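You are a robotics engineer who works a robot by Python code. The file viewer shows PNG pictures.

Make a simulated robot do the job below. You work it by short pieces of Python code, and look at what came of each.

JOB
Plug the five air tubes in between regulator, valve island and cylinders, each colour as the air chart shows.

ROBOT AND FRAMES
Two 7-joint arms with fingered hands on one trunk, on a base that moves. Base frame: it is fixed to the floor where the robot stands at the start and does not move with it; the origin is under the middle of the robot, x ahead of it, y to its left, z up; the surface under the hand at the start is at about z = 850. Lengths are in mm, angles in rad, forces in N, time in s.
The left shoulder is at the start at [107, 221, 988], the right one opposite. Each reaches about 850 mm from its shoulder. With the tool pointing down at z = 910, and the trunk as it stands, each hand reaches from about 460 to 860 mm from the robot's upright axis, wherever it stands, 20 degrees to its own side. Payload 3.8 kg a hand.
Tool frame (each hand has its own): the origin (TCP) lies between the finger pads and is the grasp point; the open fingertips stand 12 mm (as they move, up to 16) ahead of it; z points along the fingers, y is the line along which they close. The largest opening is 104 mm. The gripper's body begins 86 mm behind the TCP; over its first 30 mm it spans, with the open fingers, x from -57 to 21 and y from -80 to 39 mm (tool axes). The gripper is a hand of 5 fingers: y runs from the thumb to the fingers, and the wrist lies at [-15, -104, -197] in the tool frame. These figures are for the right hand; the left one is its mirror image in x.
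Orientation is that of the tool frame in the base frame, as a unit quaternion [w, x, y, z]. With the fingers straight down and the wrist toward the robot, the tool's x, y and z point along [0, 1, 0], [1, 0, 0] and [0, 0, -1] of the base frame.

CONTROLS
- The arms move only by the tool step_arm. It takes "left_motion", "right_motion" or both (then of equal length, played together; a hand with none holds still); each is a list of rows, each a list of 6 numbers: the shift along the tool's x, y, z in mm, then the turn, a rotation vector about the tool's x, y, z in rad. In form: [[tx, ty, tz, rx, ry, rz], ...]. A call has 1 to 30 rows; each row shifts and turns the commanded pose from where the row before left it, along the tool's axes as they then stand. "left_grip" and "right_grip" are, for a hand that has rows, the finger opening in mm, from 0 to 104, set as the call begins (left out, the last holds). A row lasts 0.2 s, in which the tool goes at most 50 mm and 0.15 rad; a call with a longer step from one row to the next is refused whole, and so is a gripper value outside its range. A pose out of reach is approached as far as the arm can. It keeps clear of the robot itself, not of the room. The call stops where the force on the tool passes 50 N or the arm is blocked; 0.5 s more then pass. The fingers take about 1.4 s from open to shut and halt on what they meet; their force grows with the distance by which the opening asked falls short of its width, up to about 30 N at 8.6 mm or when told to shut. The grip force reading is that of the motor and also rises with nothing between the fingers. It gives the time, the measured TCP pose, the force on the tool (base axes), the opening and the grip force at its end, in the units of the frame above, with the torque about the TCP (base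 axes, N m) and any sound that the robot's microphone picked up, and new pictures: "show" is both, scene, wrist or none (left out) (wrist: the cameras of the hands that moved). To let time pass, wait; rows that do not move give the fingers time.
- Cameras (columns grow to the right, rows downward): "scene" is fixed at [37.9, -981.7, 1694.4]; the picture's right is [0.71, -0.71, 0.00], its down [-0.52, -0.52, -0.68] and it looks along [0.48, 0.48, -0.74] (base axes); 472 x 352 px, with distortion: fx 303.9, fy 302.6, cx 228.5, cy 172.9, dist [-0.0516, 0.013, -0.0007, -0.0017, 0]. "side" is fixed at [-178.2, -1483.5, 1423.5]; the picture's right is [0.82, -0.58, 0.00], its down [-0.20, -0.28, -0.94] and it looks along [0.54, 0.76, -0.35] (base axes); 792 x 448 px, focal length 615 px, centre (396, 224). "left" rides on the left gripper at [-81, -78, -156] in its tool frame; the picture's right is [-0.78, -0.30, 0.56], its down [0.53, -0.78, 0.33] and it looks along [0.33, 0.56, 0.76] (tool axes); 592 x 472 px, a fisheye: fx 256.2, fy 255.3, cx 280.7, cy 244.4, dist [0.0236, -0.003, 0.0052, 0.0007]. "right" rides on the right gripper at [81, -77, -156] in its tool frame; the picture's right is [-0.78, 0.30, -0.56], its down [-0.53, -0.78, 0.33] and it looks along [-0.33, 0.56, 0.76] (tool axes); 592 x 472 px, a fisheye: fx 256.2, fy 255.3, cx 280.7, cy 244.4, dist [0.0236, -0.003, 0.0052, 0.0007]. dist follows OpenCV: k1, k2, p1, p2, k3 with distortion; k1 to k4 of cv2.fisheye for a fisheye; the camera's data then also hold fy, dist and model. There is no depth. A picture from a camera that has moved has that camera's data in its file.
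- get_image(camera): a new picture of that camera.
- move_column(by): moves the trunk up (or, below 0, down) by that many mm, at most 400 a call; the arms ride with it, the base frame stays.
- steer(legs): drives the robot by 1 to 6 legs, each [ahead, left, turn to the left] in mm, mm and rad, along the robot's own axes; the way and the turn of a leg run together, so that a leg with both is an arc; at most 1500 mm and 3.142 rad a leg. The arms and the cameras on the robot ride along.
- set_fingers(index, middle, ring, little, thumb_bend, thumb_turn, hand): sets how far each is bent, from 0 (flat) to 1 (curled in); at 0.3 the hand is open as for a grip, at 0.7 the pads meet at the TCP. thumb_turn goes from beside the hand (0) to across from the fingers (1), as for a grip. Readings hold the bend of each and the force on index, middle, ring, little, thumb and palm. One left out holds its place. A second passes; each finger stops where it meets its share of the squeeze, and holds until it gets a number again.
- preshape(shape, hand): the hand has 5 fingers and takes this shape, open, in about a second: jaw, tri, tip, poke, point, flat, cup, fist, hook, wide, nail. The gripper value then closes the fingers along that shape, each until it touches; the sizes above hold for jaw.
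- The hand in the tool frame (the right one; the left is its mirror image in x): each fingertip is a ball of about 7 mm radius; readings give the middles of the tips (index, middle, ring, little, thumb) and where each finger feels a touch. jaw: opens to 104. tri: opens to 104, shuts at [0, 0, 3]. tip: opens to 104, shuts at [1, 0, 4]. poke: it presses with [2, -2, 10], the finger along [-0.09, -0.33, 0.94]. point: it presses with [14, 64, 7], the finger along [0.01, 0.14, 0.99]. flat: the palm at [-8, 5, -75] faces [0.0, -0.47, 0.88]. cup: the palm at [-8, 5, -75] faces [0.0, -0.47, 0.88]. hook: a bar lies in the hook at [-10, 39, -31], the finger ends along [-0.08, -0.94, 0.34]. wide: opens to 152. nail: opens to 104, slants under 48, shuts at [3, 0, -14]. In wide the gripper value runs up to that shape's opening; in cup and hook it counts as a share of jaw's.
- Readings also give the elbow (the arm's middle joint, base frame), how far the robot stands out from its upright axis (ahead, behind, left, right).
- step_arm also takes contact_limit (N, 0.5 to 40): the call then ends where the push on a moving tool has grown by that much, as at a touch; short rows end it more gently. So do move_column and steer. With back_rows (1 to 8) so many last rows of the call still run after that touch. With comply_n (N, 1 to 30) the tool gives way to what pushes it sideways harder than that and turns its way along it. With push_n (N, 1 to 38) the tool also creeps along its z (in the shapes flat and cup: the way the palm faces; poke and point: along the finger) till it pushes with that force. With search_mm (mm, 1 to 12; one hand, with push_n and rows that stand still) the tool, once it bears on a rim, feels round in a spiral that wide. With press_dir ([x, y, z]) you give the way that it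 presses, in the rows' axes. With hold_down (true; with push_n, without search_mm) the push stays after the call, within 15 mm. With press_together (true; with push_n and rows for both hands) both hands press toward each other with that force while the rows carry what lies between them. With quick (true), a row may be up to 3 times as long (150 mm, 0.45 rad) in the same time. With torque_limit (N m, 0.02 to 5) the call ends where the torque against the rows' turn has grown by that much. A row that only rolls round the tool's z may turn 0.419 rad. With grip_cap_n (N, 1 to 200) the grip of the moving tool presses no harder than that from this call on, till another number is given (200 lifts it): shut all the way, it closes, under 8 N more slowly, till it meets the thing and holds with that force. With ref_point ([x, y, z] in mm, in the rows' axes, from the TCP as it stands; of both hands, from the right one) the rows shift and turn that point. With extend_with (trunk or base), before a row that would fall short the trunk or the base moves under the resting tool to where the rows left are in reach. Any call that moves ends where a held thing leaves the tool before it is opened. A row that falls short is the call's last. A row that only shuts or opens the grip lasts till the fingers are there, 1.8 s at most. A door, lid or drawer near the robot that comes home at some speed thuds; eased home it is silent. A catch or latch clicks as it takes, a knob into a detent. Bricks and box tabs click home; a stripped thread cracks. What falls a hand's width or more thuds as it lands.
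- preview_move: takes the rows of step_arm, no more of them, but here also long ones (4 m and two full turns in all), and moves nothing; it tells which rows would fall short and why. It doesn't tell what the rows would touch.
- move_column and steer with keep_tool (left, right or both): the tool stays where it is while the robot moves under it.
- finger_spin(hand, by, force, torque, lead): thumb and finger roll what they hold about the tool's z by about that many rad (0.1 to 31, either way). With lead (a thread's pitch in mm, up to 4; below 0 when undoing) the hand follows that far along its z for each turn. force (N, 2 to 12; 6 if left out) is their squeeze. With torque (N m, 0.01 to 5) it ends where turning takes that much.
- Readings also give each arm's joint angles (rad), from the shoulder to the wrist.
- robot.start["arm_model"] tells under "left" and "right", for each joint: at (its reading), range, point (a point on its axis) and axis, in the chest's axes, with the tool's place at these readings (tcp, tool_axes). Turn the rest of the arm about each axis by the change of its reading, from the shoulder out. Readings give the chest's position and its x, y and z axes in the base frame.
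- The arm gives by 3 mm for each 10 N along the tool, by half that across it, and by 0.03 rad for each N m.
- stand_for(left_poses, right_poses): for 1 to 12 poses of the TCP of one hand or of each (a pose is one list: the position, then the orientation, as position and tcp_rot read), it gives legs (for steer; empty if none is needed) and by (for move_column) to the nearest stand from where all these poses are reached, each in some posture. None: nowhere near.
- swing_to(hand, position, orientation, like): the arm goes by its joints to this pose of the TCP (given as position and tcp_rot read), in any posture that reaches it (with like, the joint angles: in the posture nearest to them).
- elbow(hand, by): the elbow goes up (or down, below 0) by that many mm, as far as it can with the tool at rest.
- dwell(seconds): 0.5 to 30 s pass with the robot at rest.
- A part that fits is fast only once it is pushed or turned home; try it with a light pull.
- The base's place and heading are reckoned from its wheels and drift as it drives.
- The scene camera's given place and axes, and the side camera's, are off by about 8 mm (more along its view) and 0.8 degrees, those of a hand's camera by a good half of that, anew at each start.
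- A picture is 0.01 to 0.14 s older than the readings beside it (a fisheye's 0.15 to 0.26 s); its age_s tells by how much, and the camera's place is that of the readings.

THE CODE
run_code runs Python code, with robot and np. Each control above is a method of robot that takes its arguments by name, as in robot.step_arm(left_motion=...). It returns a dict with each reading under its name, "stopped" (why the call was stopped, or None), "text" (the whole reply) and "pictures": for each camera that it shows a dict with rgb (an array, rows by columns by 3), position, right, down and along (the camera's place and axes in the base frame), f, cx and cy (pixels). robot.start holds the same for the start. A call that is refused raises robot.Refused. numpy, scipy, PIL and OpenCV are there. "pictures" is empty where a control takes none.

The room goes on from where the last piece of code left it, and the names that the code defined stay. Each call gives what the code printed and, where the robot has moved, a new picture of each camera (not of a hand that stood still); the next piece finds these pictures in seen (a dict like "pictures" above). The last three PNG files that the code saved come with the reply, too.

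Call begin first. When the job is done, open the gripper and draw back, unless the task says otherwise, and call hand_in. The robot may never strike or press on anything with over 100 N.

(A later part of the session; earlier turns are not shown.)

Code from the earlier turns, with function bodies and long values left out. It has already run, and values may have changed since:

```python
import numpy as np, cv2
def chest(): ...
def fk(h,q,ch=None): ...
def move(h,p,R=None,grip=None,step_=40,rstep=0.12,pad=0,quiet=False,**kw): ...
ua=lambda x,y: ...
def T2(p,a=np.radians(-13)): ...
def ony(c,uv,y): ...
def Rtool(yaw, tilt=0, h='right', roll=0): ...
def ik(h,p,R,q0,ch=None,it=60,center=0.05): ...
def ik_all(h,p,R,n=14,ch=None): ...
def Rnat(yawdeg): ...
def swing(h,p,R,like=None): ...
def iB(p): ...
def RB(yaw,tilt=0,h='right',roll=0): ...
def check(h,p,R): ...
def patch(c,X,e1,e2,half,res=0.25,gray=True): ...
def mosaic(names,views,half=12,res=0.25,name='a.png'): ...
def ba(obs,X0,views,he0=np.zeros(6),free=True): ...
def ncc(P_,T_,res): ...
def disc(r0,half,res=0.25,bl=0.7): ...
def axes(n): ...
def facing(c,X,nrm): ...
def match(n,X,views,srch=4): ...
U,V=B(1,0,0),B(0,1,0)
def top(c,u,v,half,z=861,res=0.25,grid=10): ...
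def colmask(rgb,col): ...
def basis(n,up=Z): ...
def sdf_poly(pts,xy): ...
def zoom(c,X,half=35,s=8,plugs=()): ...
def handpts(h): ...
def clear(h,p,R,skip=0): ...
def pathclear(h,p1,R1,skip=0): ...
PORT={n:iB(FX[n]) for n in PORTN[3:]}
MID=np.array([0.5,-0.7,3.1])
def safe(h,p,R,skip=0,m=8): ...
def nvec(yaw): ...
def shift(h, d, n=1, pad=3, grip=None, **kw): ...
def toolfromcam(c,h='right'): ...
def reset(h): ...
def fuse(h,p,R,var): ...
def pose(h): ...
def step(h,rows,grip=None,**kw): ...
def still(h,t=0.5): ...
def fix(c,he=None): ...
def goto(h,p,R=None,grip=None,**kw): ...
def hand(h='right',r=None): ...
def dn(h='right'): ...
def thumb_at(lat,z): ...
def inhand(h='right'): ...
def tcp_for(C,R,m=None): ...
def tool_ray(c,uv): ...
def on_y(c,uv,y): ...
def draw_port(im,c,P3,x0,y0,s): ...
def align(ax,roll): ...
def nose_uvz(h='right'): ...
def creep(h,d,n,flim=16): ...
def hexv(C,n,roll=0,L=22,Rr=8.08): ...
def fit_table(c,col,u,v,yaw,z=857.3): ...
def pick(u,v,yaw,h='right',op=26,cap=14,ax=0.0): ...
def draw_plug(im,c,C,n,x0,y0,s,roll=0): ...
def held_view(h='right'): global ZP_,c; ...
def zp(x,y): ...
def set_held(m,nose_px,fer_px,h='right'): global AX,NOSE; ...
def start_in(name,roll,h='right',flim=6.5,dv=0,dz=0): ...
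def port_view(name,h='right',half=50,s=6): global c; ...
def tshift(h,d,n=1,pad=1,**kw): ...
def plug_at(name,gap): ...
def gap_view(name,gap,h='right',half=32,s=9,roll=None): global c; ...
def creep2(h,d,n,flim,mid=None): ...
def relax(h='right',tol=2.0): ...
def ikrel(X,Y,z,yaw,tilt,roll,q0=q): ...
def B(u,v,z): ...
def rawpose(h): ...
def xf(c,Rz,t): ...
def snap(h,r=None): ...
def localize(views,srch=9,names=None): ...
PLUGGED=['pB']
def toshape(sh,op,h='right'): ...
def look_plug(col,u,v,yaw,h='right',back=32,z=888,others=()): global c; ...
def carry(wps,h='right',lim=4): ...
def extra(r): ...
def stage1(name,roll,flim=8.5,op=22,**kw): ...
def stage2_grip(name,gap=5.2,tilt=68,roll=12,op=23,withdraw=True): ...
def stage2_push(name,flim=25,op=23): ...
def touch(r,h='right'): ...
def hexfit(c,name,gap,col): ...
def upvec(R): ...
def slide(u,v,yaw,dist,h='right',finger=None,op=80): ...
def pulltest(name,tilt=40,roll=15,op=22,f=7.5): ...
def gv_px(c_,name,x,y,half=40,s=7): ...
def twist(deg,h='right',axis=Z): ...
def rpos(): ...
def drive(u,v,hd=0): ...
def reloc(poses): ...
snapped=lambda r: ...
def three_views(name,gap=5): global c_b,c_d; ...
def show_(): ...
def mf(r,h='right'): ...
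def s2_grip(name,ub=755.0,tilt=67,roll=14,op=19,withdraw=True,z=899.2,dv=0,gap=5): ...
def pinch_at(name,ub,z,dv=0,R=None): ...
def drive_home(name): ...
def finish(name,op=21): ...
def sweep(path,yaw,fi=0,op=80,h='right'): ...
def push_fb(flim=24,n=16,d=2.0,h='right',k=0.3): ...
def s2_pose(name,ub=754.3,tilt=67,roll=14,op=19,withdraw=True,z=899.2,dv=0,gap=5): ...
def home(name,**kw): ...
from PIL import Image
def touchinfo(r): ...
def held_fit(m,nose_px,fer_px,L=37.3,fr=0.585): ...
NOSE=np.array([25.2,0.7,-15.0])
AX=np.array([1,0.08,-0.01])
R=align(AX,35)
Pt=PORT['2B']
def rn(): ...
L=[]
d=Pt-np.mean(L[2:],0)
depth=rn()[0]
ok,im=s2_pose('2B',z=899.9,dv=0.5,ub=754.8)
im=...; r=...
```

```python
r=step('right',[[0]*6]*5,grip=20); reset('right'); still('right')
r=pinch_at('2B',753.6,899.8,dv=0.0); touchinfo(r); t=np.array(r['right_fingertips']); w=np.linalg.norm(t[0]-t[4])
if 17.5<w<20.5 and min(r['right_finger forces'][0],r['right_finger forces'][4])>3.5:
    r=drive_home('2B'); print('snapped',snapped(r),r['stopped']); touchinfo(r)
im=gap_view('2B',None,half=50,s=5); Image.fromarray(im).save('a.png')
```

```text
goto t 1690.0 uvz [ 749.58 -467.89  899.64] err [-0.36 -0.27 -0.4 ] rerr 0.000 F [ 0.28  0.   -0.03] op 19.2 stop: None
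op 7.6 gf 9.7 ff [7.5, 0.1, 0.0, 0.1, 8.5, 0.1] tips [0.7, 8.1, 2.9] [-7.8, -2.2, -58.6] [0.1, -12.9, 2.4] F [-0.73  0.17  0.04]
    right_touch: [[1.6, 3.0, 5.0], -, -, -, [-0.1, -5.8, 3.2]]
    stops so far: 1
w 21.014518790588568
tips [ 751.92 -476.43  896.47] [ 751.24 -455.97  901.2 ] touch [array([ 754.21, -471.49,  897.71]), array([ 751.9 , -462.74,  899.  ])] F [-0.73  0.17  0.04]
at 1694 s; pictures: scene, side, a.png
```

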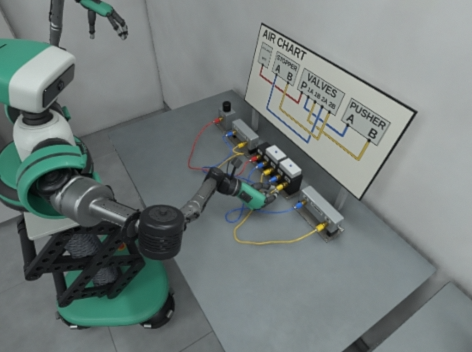

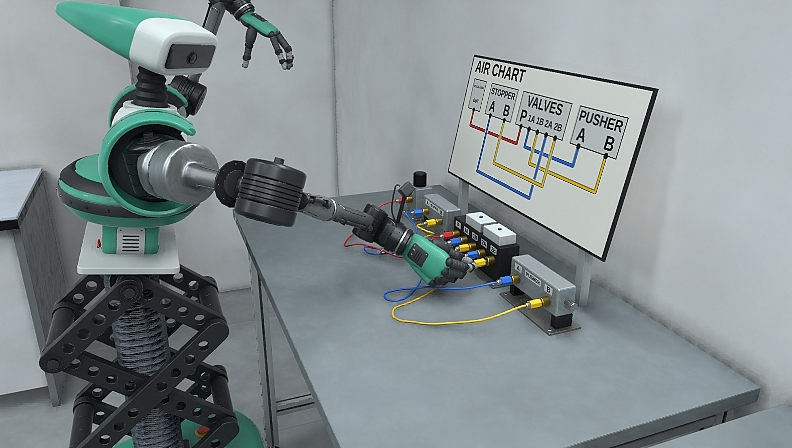

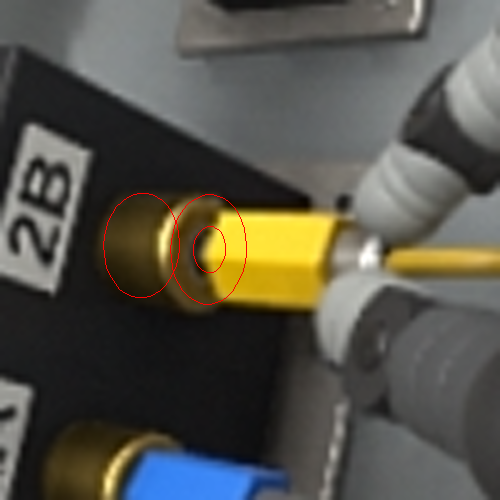

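```python
r=drive_home('2B'); print('snapped',snapped(r),r['stopped']); touchinfo(r)
im=gap_view('2B',None,half=50,s=5); Image.fromarray(im).save('a.png')
```

```text
[ 753.52 -466.33  899.93] F [-3.72  0.29  0.35] w 19.2 dx 0.1 8.5 9.5 []
[ 753.56 -466.93  898.52] F [-6.16  0.33  0.29] w 19.2 dx 0.1 8.8 9.7 []
[ 754.31 -466.24  899.38] F [-8.77  0.47  0.37] w 20.2 dx 2.2 9.2 10.4 []
[ 754.78 -467.82  900.25] F [-9.97  0.78  1.23] w 19.4 dx 1.1 9.6 11.3 []
[ 757.33 -467.74  900.75] F [-12.5    1.49   0.91] w 19.4 dx 1.1 10.1 12.5 []
[ 757.1  -468.06  898.64] F [-15.82   1.41   1.98] w 19.2 dx 2.6 11.5 14.4 []
[ 757.7  -467.54  898.8 ] F [-19.45   0.55   1.95] w 19.6 dx 3.4 12.7 9.6 []
twist [-19.77   0.19   2.9 ] [10.4, 0.1, 0.1, 0.0, 11.7, 0.0] []
[ 757.86 -467.44  899.25] F [-21.7    0.74   3.27] w 18.8 dx 3.0 11.4 13.3 []
[ 757.96 -467.42  899.25] F [-22.31   0.61   3.03] w 18.8 dx 3.0 11.7 13.2 []
[ 758.76 -466.79  898.2 ] F [-25.77   0.98   4.57] w 18.9 dx 3.3 13.1 16.0 []
RIDING UP
snapped False riding up
tips [ 758.83 -476.2   897.4 ] [ 758.69 -457.38  899.  ] touch [array([ 760.51, -474.09,  897.17]), array([ 760.13, -459.9 ,  898.36])] F [-25.77   0.98   4.57]
at 1704 s; pictures: scene, right, left, side, a.png
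```

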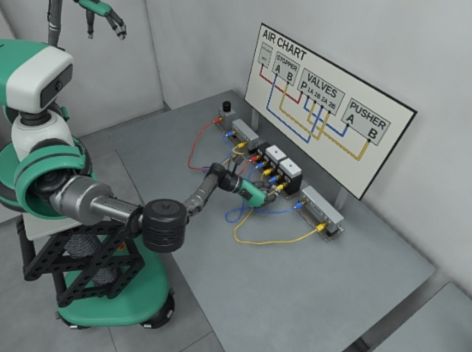

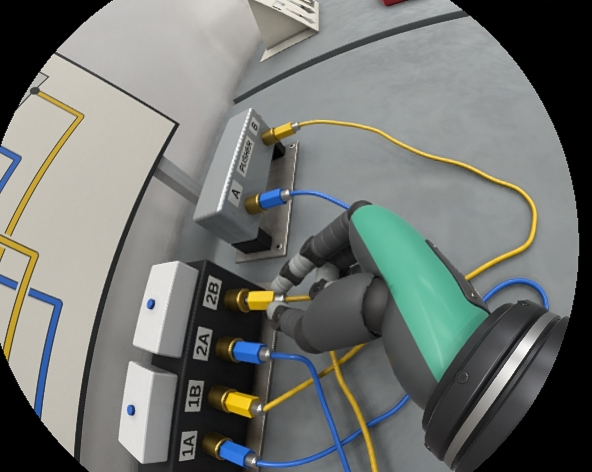

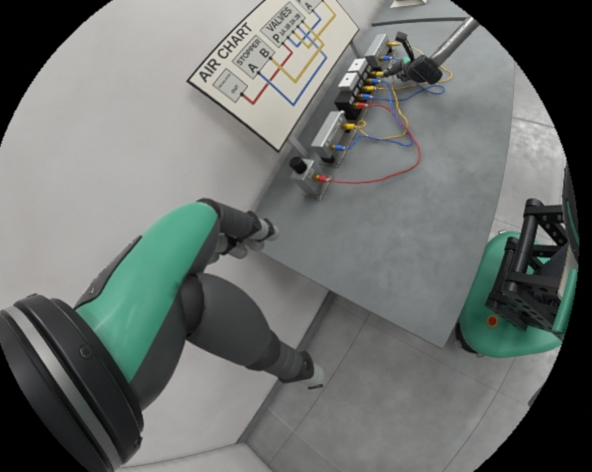

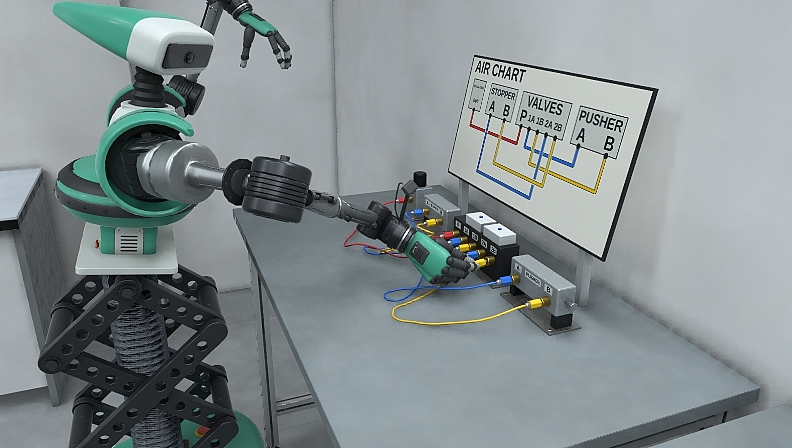

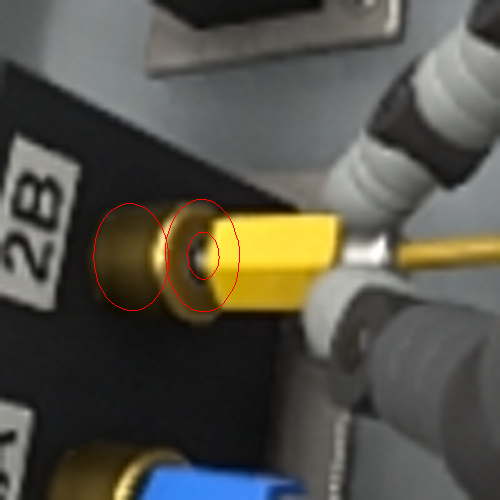

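```python
r=shift('right',(-3.5,0,0.6),n=2,pad=3); print(mf(r),extra(r)); touchinfo(r)
for i in range(5):
    Fm=mf(r)
    if snapped(r) or Fm[2]<0.0: break
    r=shift('right',(0,0.2*Fm[1],0.7),pad=3); print(mf(r),extra(r)); touchinfo(r)
im=gap_view('2B',None,half=50,s=5); Image.fromarray(im).save('a.png')
```

```text
[-18.76   0.05   3.32] []
tips [ 759.84 -476.07  897.25] [ 759.5  -456.47  898.7 ] touch [array([ 763.  , -473.17,  896.73]), array([ 760.84, -458.45,  898.37])] F [-18.76   0.05   3.32]
[-18.06  -0.02   2.82] []
tips [ 759.86 -476.16  897.45] [ 759.53 -456.57  898.9 ] touch [array([ 761.77, -473.47,  897.28]), array([ 760.49, -458.33,  898.23])] F [-18.06  -0.02   2.82]
[-17.37   0.77   2.19] []
tips [ 758.75 -477.14  900.05] [ 758.42 -457.54  901.5 ] touch [array([ 760.82, -474.09,  899.24]), array([ 759.24, -459.86,  900.17])] F [-17.37   0.77   2.19]
[-17.09   0.09   3.18] []
tips [ 758.85 -477.12  900.05] [ 758.52 -457.52  901.5 ] touch [array([ 760.79, -473.82,  898.69]), array([ 759.57, -459.77,  899.42])] F [-17.09   0.09   3.18]
[-14.77   0.18   2.41] []
tips [ 760.77 -476.06  899.99] [ 758.42 -455.36  900.88] touch [array([ 761.4 , -471.78,  899.23]), array([ 761.55, -458.8 ,  899.29])] F [-14.77   0.18   2.41]
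[-14.63   0.71   2.04] []
tips [ 760.84 -476.35  902.89] [ 758.48 -455.65  903.78] touch [array([ 761.06, -472.3 ,  901.9 ]), array([ 761.31, -458.14,  901.79])] F [-14.63   0.71   2.04]
at 1711 s; pictures: scene, right, side, a.png
```

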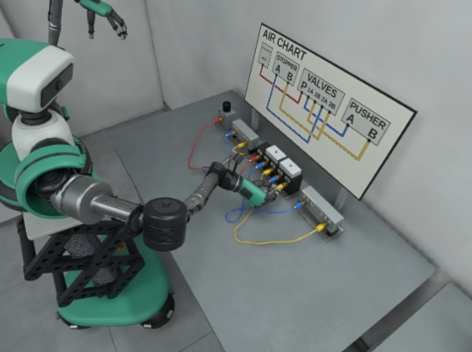

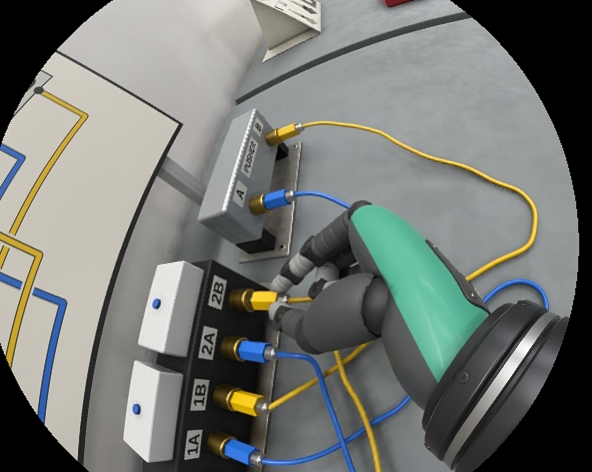

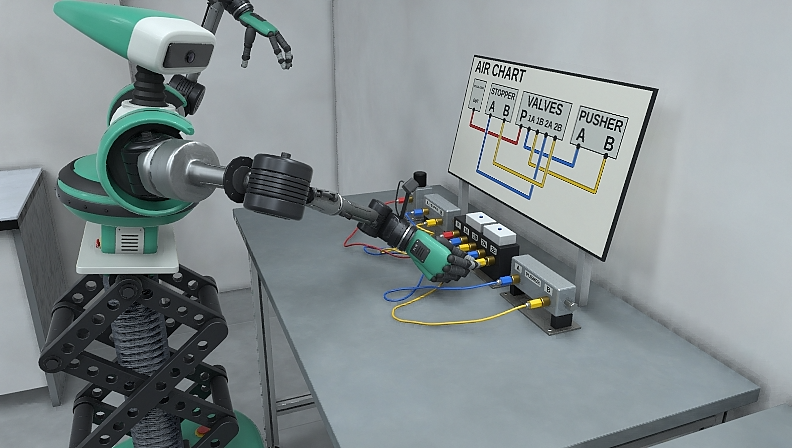

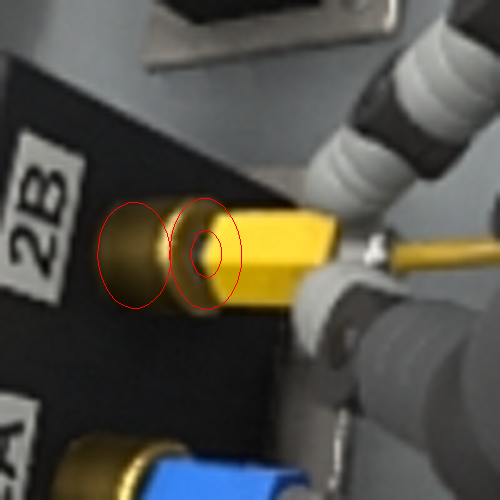

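```python
relax(); r=step('right',[[0]*6]*5,grip=20); reset('right'); hand('right',r); still('right')
R=RB(0,67,roll=14); p=B(752,PORT['2B'][1],899.5)-R@(MID+[0.4,-0.6,0.5]); goto('right',p,R,step_=3,contact_limit=3)
im=gap_view('2B',5,half=40,s=8,roll=None); Image.fromarray(im).save('a.png')
```

```text
relax [-5.34  0.25  0.71]
relax [-3.8   0.25  0.95]
relax [-2.56 -0.57  0.99]
relax [-0.03 -0.5   2.45]
op 19.0 gf 0.1 ff [0.0, 0.0, 0.0, 0.1, 0.1, 0.0] tips [-0.1, 17.4, 3.9] [-8.7, -3.1, -47.4] [-0.1, -17.7, 3.2] F [-0.01 -0.13  0.64]
    stops so far: 1
goto t 1718.8 uvz [ 748.38 -467.68  900.01] err [ 0.04 -0.06  0.26] rerr 0.001 F [ 0.1  -0.36  0.4 ] op 18.9 stop: None
at 1719 s; pictures: scene, right, side, a.png
```

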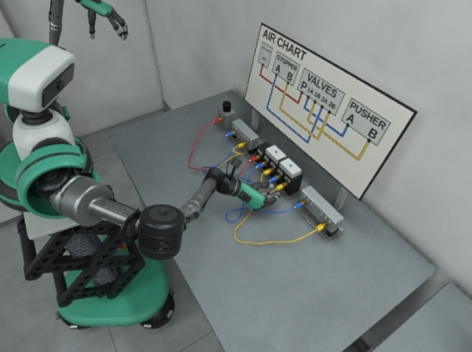

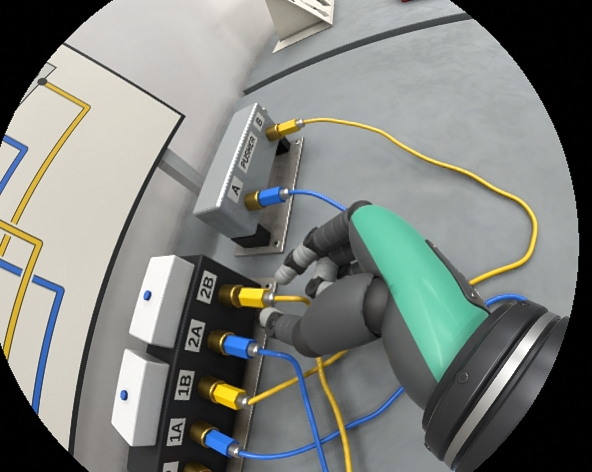

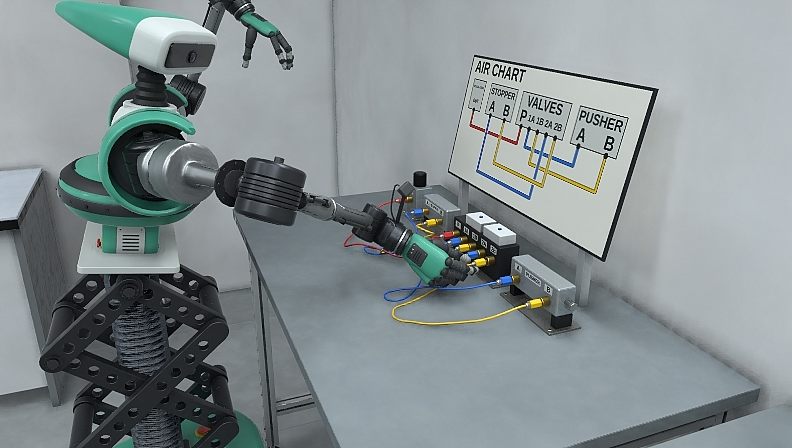

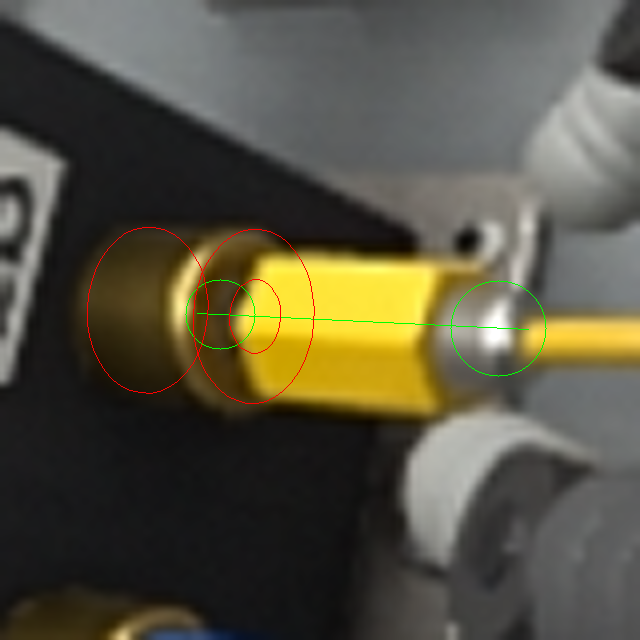

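```python
r=pinch_at('2B',754.7,900.2,dv=0.8); touchinfo(r); t=np.array(r['right_fingertips']); w=np.linalg.norm(t[0]-t[4])
def push2(flim=20,n=12,d=2.0,slope=0.0):
    Fm=np.zeros(3)
    for i in range(n):
        lv=np.clip(.3*Fm[1],-.4,.4) if abs(Fm[1])>1.0 else 0
        r=shift('right',(d,lv,slope*d),pad=3); Fm=mf(r); p,R=rawpose('right'); t=np.array(r['right_fingertips']); w=np.linalg.norm(t[0]-t[4])
        print(iB(p+R@(t[0]+t[4])/2),'F',Fm,'w %.1f'%w,'dx %.1f'%(t[0][0]-t[4][0]),r['right_finger forces'][0],r['right_finger forces'][4],extra(r))
        if extra(r) or r['stopped'] or np.linalg.norm(Fm)>flim or np.linalg.norm(Fm[1:])>2.4 or w<16: break
    return r
ims=[gap_view('2B',5,half=50,s=5)]
if 17.5<w<21.3 and min(r['right_finger forces'][0],r['right_finger forces'][4])>3.5:
    r=push2(); print('snapped',snapped(r),r['stopped']); touchinfo(r); ims.append(gap_view('2B',5,half=50,s=5))
Image.fromarray(np.hstack(ims)).save('a.png')
```

```text
goto t 1720.2 uvz [ 750.82 -467.    900.7 ] err [-0.21 -0.19  0.25] rerr 0.001 F [ 0.03  0.17 -0.15] op 16.3 stop: None
op 4.2 gf 9.9 ff [9.3, 0.0, 0.1, 0.1, 9.4, 0.0] tips [0.9, 7.9, 4.3] [-9.4, -1.8, -58.3] [-0.3, -10.0, 2.9] F [ 0.46 -0.17  0.37]
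    right_touch: [[-0.2, 3.9, 4.8], -, -, -, [-0.1, -4.5, 3.4]]
    stops so far: 1
w 17.99472144824698
tips [ 754.56 -475.02  898.84] [ 752.81 -457.53  902.66] touch [array([ 754.59, -470.85,  898.64]), array([ 753.35, -462.86,  901.31])] F [ 0.46 -0.17  0.37]
[ 754.17 -466.57  900.64] F [-1.18  0.54  0.65] w 18.0 dx 1.2 9.4 9.9 []
[ 756.16 -466.32  899.54] F [-3.84 -0.13  0.73] w 18.0 dx 1.2 9.6 10.4 []
[ 755.71 -466.12  900.85] F [-7.39  0.55  1.16] w 18.0 dx 1.2 10.2 10.9 []
[ 756.19 -466.01  900.74] F [-10.03   0.29   1.01] w 18.0 dx 1.2 11.5 11.2 []
[ 758.03 -466.82  900.64] F [-13.93   0.29   1.57] w 18.0 dx 1.2 12.7 12.1 []
[ 759.08 -466.65  900.6 ] F [-17.1    0.     1.49] w 18.8 dx 0.9 11.8 8.9 []
[ 762.06 -466.67  901.91] F [-13.64  -0.1    1.83] w 18.8 dx 0.9 9.4 9.0 ['heard: snap']
snapped True None
tips [ 762.44 -475.86  899.94] [ 761.68 -457.47  903.88] touch [array([ 765.99, -473.43,  899.65]), array([ 761.81, -460.65,  901.34])] F [-13.64  -0.1    1.83]
at 1730 s; pictures: scene, right, side, a.png
```

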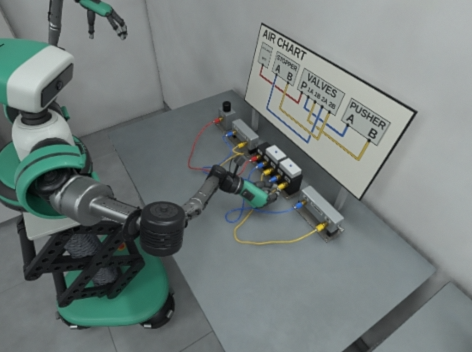

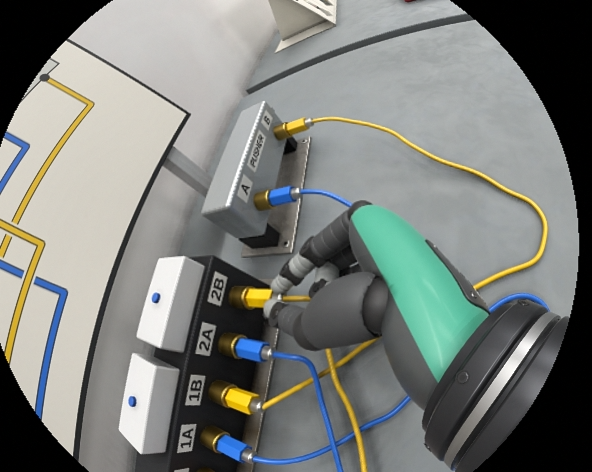

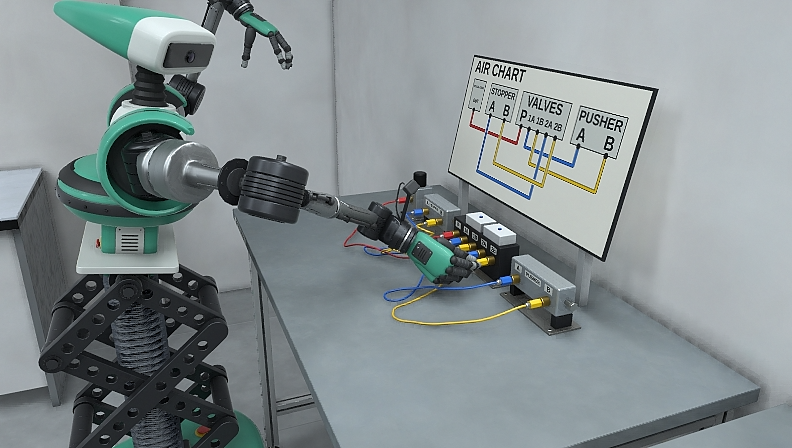

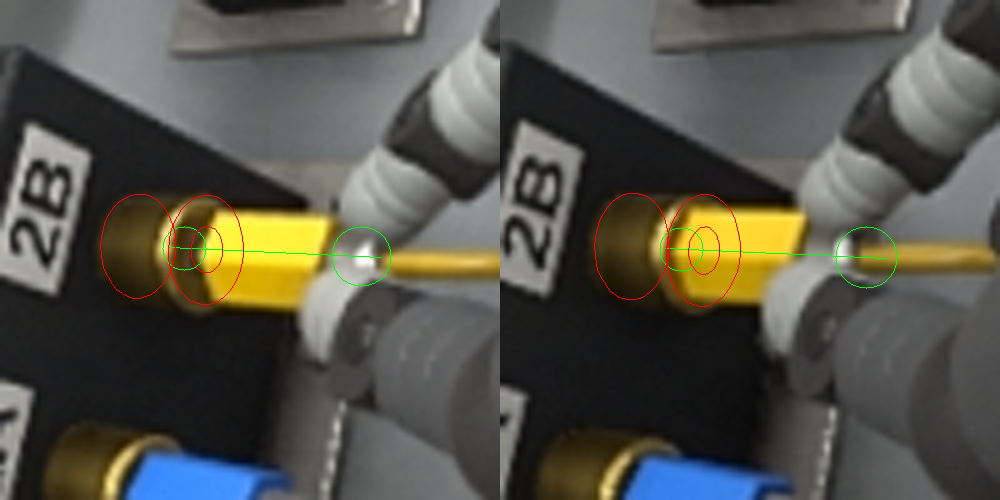

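```python
im=finish('2B'); Image.fromarray(im).save('a.png'); print(PLUGGED)
```

```text
relax [-2.73 -1.07  2.1 ]
relax [-0.62 -0.72  2.7 ]
goto t 1738.8 uvz [ 771.61 -481.09  933.74] err [ 0.38  0.4  -0.56] rerr 0.002 F [ 0.17 -0.27 -0.44] op 23.8 stop: None
goto t 1741.2 uvz [ 771.56 -468.15  902.25] err [0.34 0.23 0.41] rerr 0.001 F [ 0.24  0.53 -0.37] op 23.8 stop: None
op 6.6 gf 4.9 ff [8.2, 0.0, 0.0, 0.0, 5.8, 0.1] tips [2.7, 5.8, 3.0] [-7.7, -2.5, -51.7] [0.0, -8.1, 2.0] F [ 0.5  -2.15  5.52]
    right_touch: [[-0.6, 4.5, 7.4], -, -, -, [-2.2, -3.9, 5.0]]
    stops so far: 1
[ 774.24 -468.85  907.66] F [ 3.21 -4.65 10.3 ] op 6.6 [1.4 5.3 3.1] [ 0.  -8.1  2. ] 8.4 5.7 []
relax [ 0.55 -3.84  9.16]
goto t 1753.1 uvz [ 734.75 -456.29  955.2 ] err [-0.25 -0.07  0.2 ] rerr 0.005 F [-0.46 -0.02  0.34] op 21.1 stop: None
['pB', 'sB', 'P', 'sA', 'OUT', '1A', '1B', 'pA', '2A', '2B']
at 1754 s; pictures: scene, right, side, a.png
```

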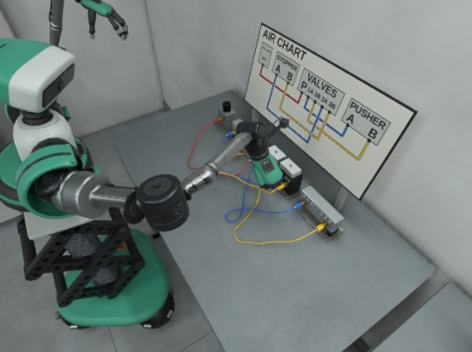

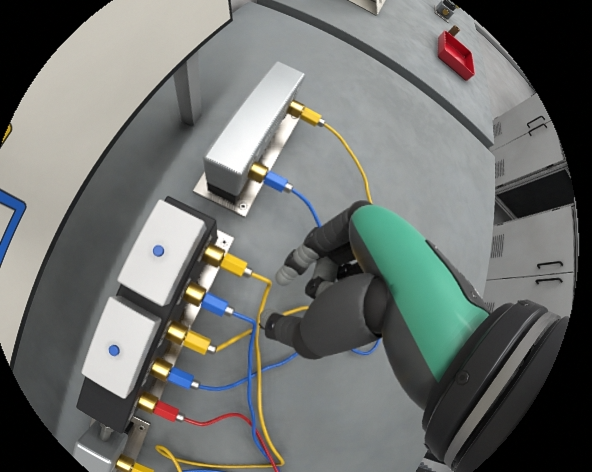

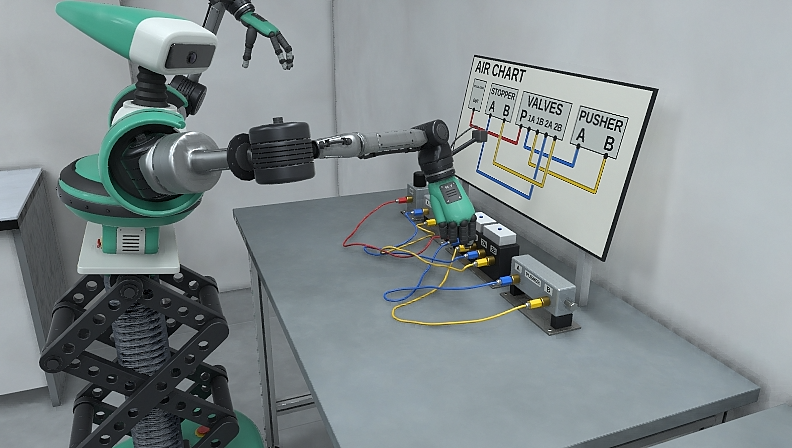

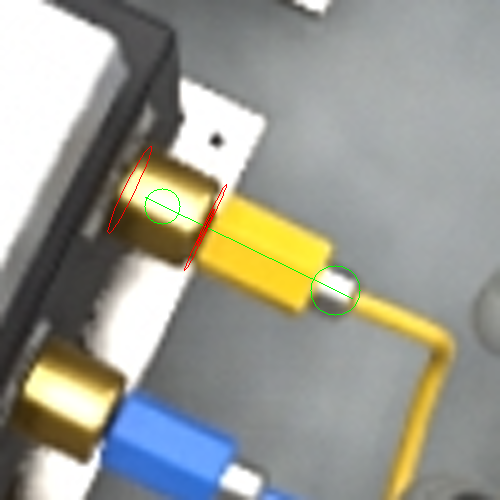

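```python
def pull_fer(name,dv=0.7,z=900.1,ub=759.0,f=6.5):
    ok,im=s2_pose(name,withdraw=False,z=z,dv=dv,ub=ub,gap=1)
    if not ok: print('pose not ok'); return im
    r=step('right',[[0]*6]*10,grip=0,grip_cap_n=12); hand('right',r); touchinfo(r)
    for i in range(6):
        r=shift('right',(-1.6,0,0),pad=3); Fm=mf(r); p,R=rawpose('right'); t=np.array(r['right_fingertips']); w=np.linalg.norm(t[0]-t[4])
        print(iB(p+R@(t[0]+t[4])/2),'F',Fm,'w %.1f'%w,r['right_finger forces'][0],r['right_finger forces'][4],extra(r))
        if Fm[0]>f or w<16 or np.linalg.norm(Fm[1:])>3: break
    im=np.hstack([im,gap_view(name,1,half=50,s=5)])
    relax(); step('right',[[0]*6]*5,grip=20); reset('right')
    r=shift('right',iB(upvec(pose('right')[1])*32),n=4,pad=0,contact_limit=4); print(r['stopped'])
    return im
im=pull_fer('2B'); Image.fromarray(im).save('a.png')
```

```text
goto t 1757.2 uvz [ 755.29 -473.58  927.01] err [-0.04  0.12 -0.51] rerr 0.003 F [0.37 0.02 0.01] op 19.3 stop: None
goto t 1758.4 uvz [ 755.53 -472.38  921.65] err [ 0.2  -0.14 -0.04] rerr 0.001 F [ 0.27  0.5  -0.19] op 19.3 stop: None
[1.937, 1.093, -2.162, 1.885, -2.813, 1.223, 0.272] [191.0, -632.7, 1142.4]
goto t 1760.7 uvz [ 755.26 -466.93  900.46] err [-0.08 -0.01  0.11] rerr 0.001 F [-0.37 -0.21 -0.18] op 19.3 stop: None
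op 4.3 gf 12.1 ff [11.0, 0.0, 0.1, 0.1, 11.1, 0.0] tips [0.7, 9.2, 3.6] [-8.2, -2.7, -58.6] [0.0, -10.0, 2.4] F [-0.18 -0.04  0.76]
    right_touch: [[-0.3, 4.3, 4.7], -, -, -, [0.2, -4.7, 4.4]]
    stops so far: 1
tips [ 758.37 -475.98  898.13] [ 757.04 -457.31  902.63] touch [array([ 759.01, -470.9 ,  898.02]), array([ 758.95, -462.31,  900.77])] F [-0.18 -0.04  0.76]
[ 756.32 -465.53  899.69] F [ 1.65 -0.48  1.42] w 19.3 10.4 10.7 []
[ 753.65 -465.89  900.78] F [-1.19  0.23  0.52] w 16.4 3.3 3.8 []
[ 753.73 -466.27  900.45] F [ 0.42 -0.42  0.57] w 14.9 2.5 1.8 []
None
at 1771 s; pictures: scene, right, side, a.png
```

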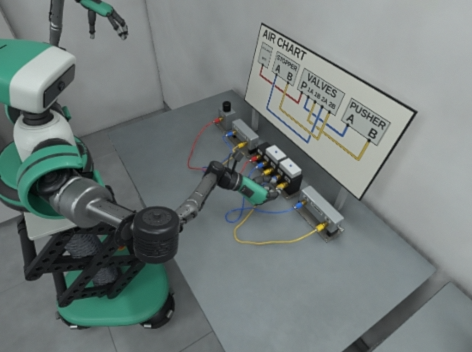

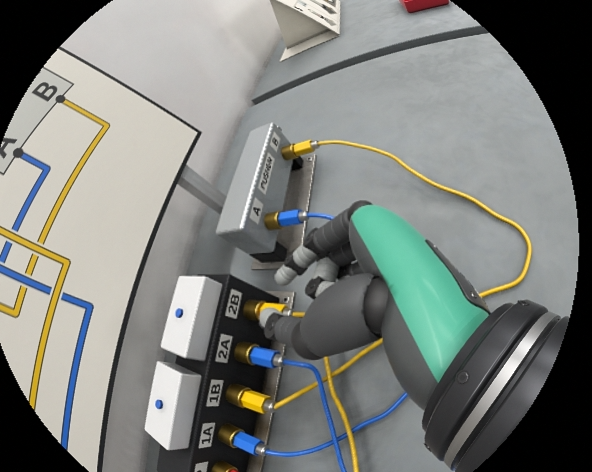

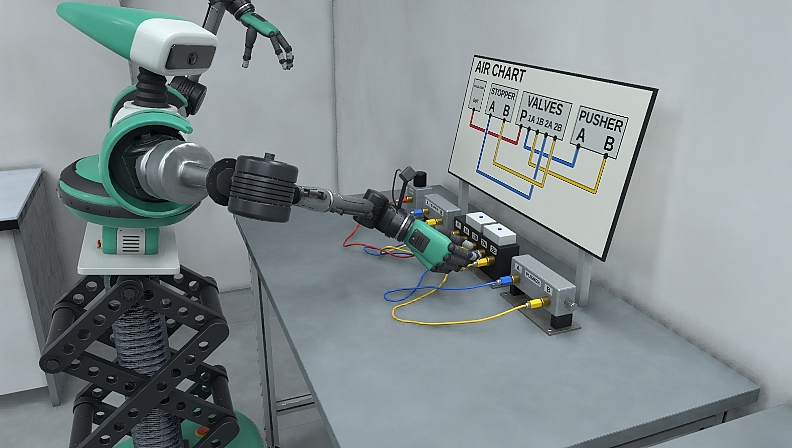

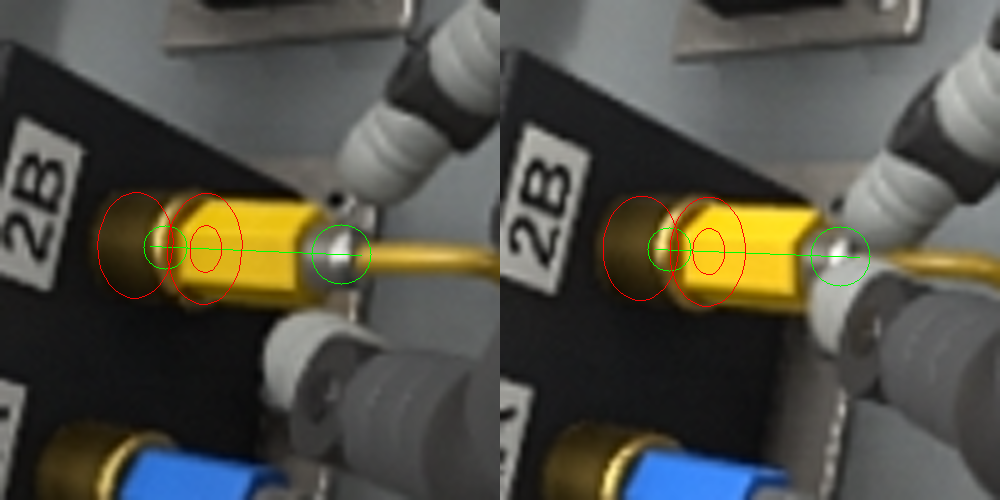

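```python
def pull_body(name,roll,dz=-1.2,dv=0.4,tilt=40,f=7):
    R=RB(0,tilt,roll=roll); up=upvec(R); p=plug_at(name,1)-U*1+V*dv+up*dz-R@(MID+[0,-0.8,0])
    safe('right',p+up*35,R,skip=3); goto('right',p+up*35,R,grip=22); still('right')
    r=goto('right',p,R,step_=5,contact_limit=4); ims=[gap_view(name,1,half=50,s=5)]
    if not r['stopped']:
        r=step('right',[[0]*6]*10,grip=0,grip_cap_n=6); hand('right',r); touchinfo(r); t=np.array(r['right_fingertips']); w=np.linalg.norm(t[0]-t[4])
        if w>22:
            r=step('right',[[0]*6]*5,grip=0,grip_cap_n=15)
            for i in range(5):
                r=shift('right',(-1.8,0,0),pad=3); Fm=mf(r); p_,R_=rawpose('right'); t=np.array(r['right_fingertips']); w=np.linalg.norm(t[0]-t[4])
                print(iB(p_+R_@(t[0]+t[4])/2),'F',Fm,'w %.1f'%w,r['right_finger forces'][0],r['right_finger forces'][4],extra(r))
                if Fm[0]>f or w<20 or np.linalg.norm(Fm[1:])>4: break
            ims.append(gap_view(name,1,half=50,s=5)); relax()
        step('right',[[0]*6]*5,grip=22); reset('right')
    r=shift('right',iB(up*38),n=4,pad=0,contact_limit=4); print(r['stopped'])
    return np.hstack(ims)
im=pull_body('2B',15); Image.fromarray(im).save('a.png')
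```

```text
goto t 1772.8 uvz [ 771.15 -476.33  934.76] err [-0.08  0.21  0.02] rerr 0.003 F [-0.11  0.47 -0.23] op 20.7 stop: None
goto t 1775.4 uvz [ 771.32 -467.71  900.3 ] err [ 0.1  -0.22 -0.64] rerr 0.002 F [ 0.26  0.33 -0.57] op 20.7 stop: None
op 8.0 gf 6.2 ff [5.0, 0.0, 0.0, 0.0, 5.7, 0.0] tips [1.2, 9.5, 3.5] [-8.3, -2.6, -58.8] [0.2, -15.8, 3.1] F [-0.2   0.45 -0.02]
    right_touch: [[0.8, 5.1, 5.0], -, -, -, [1.3, -9.1, 3.7]]
    stops so far: 1
tips [ 774.83 -476.82  894.74] [ 773.79 -452.27  900.86] touch [array([ 775.49, -472.21,  894.51]), array([ 775.02, -458.81,  899.4 ])] F [-0.2   0.45 -0.02]
[ 772.85 -465.53  898.93] F [3.19 0.07 2.74] w 23.3 14.1 15.0 []
[ 773.22 -464.99  899.16] F [4.31 1.68 1.22] w 23.6 12.8 15.0 []
[ 772.87 -464.76  899.27] F [6.38 1.58 1.32] w 23.6 13.0 15.2 []
[ 771.03 -464.81  899.15] F [8.96 1.44 1.09] w 23.7 13.3 14.6 []
relax [-0.72  0.74  0.22]
None
at 1791 s; pictures: scene, right, side, a.png
```

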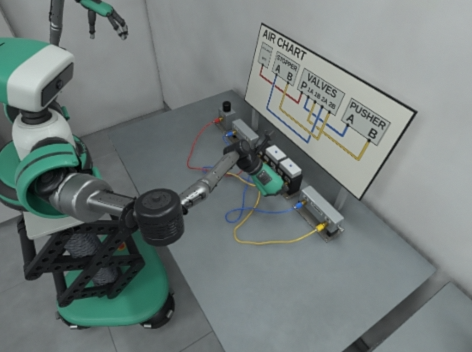

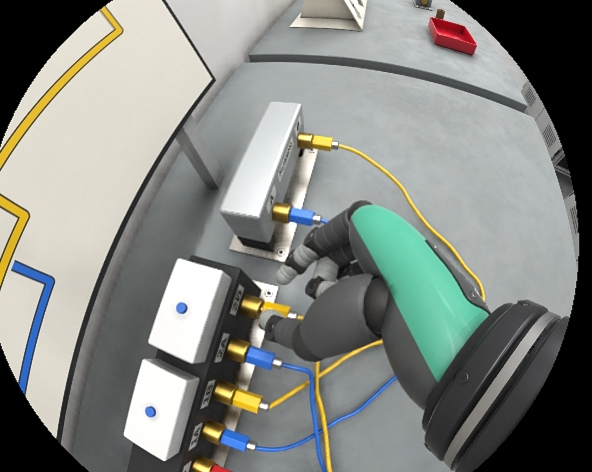

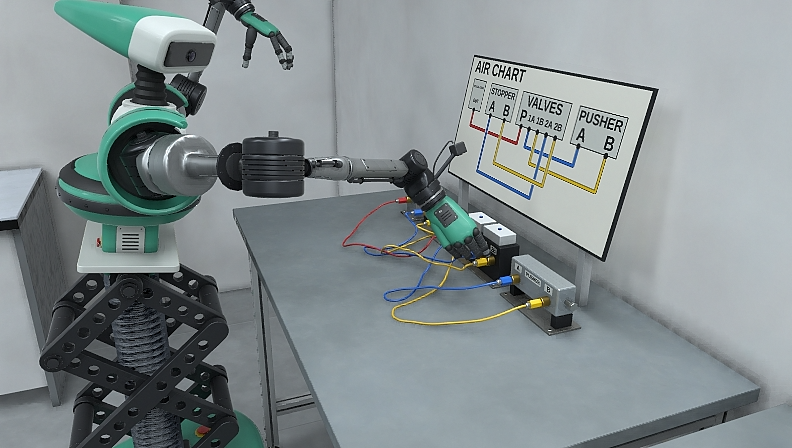

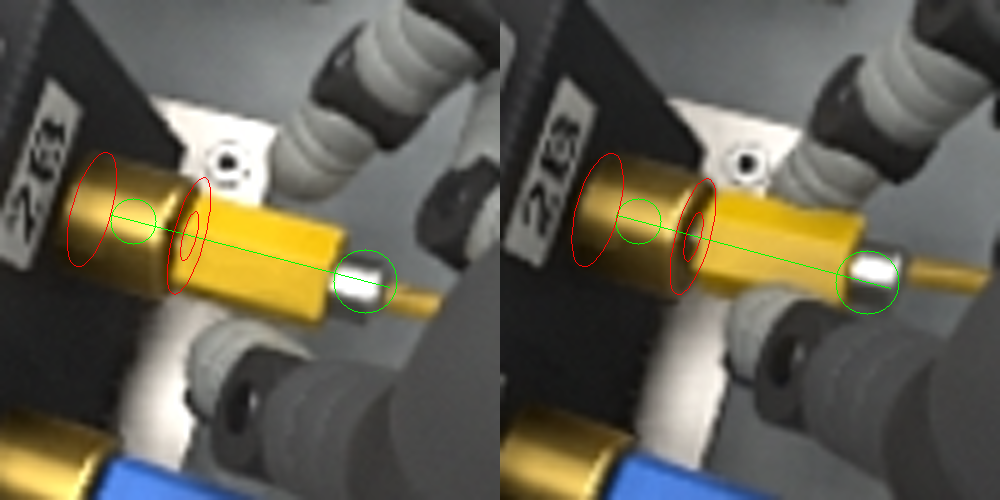

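```python
im=pull_body('2A',8,dz=-0.6); Image.fromarray(im).save('a.png')
```

```text
goto t 1791.8 uvz [ 772.   -432.48  936.55] err [ 0.77 -0.1   0.16] rerr 0.002 F [0.07 0.27 0.07] op 22.9 stop: None
goto t 1794.5 uvz [ 770.53 -427.11  901.3 ] err [-0.7   0.4  -0.43] rerr 0.002 F [0.17 1.17 0.08] op 22.3 stop: None
op 13.2 gf 6.5 ff [5.4, 0.0, 0.0, 0.1, 4.6, 0.0] tips [1.0, 11.2, 4.0] [-8.7, -2.2, -58.6] [-0.6, -15.3, 2.5] F [-0.26 -0.2   0.06]
    right_touch: [[0.3, 6.1, 3.8], -, -, -, [1.5, -8.6, 1.1]]
    stops so far: 1
tips [ 771.82 -439.58  894.77] [ 769.72 -413.34  898.49] touch [array([ 771.17, -434.49,  895.17]), array([ 770.41, -420.3 ,  899.98])] F [-0.26 -0.2   0.06]
[ 771.62 -424.44  900.35] F [2.84 0.22 0.07] w 22.1 12.7 13.3 []
[ 770.84 -425.35  900.76] F [4.79 0.78 0.09] w 22.9 12.1 13.1 []
[ 769.19 -425.74  899.57] F [ 7.45  1.1  -0.01] w 22.9 11.8 12.7 []
relax [ 3.43  0.56 -0.2 ]
relax [ 0.17  0.23 -0.11]
None
at 1809 s; pictures: scene, right, side, a.png
```

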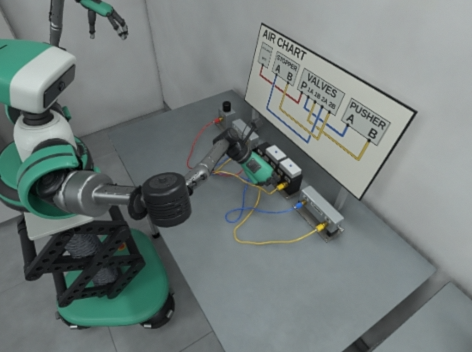

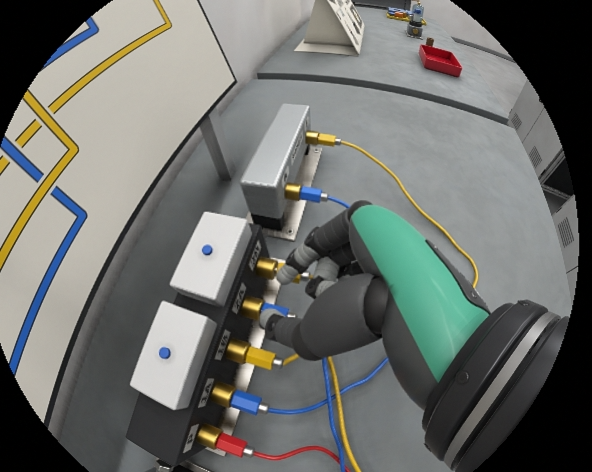

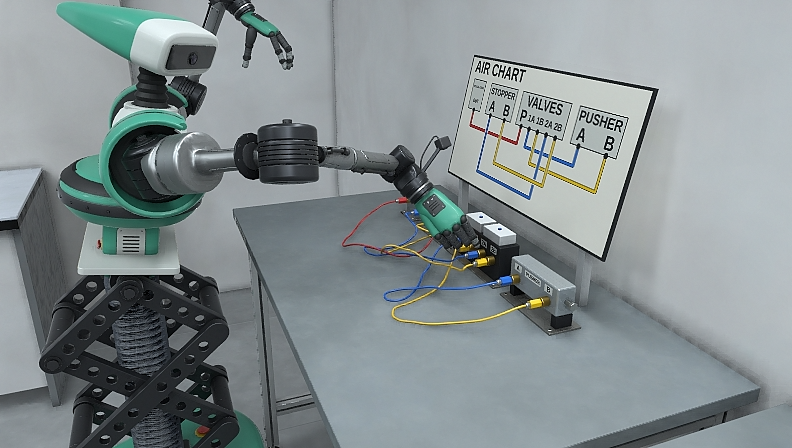

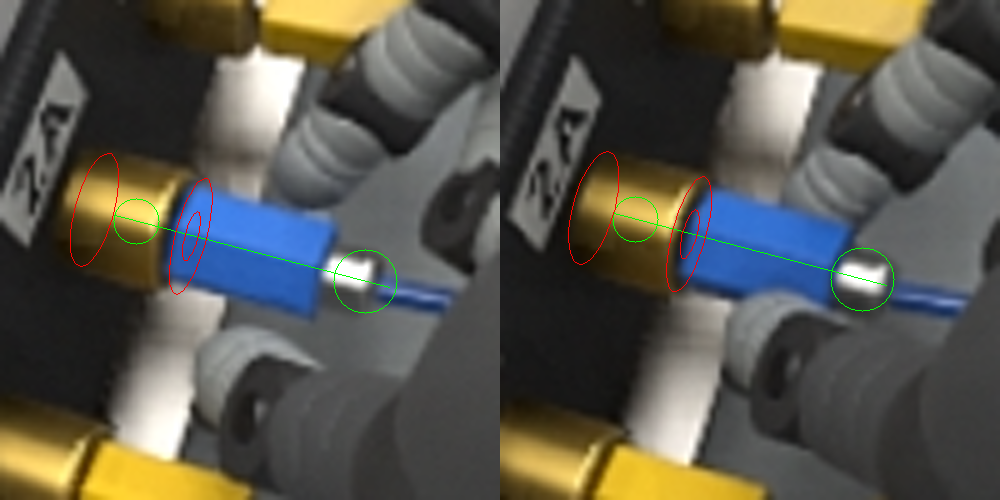

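```python
tiles={}
R=RB(0,15,roll=20)
for v,names in [(-590,['pA','pB']),(-430,['2B','2A','1B']),(-315,['1A','P']),(-170,['sB','sA']),(-30,['OUT'])]:
    p=B(728,v,965); safe('right',p,R); goto('right',p,R); cc=still('right')
    for n in names:
        Pt=PORT[n]; t=np.clip(patch(fix(cc),B(778,Pt[1],Pt[2]),-V,-U,32,0.22,False),0,255).astype(np.uint8).copy()
        cv2.putText(t,n,(6,26),0,0.9,(255,0,255),2); tiles[n]=t
order=['OUT','sA','sB','pA','pB','P','1A','1B','2A','2B']
Image.fromarray(np.vstack([np.hstack([tiles[n] for n in order[:5]]),np.hstack([tiles[n] for n in order[5:]])])).save('a.png')
```

```text
goto t 1810.2 uvz [ 726.76 -589.82  964.63] err [-1.24  0.18 -0.37] rerr 0.003 F [-0.32 -0.58  0.45] op 22.5 stop: None
goto t 1812.3 uvz [ 727.88 -429.81  966.47] err [-0.12  0.19  1.47] rerr 0.002 F [-0.01  0.37 -0.08] op 22.5 stop: None
goto t 1814.0 uvz [ 728.39 -315.48  965.59] err [ 0.39 -0.48  0.59] rerr 0.002 F [0.09 0.31 0.18] op 22.5 stop: None
goto t 1816.1 uvz [ 727.4  -170.02  965.22] err [-0.6  -0.02  0.22] rerr 0.002 F [-0.25  0.33  0.03] op 22.5 stop: None
goto t 1818.2 uvz [728.36 -29.07 965.04] err [0.36 0.93 0.04] rerr 0.002 F [0.14 0.2  0.05] op 22.5 stop: None
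at 1819 s; pictures: scene, right, side, a.png
```

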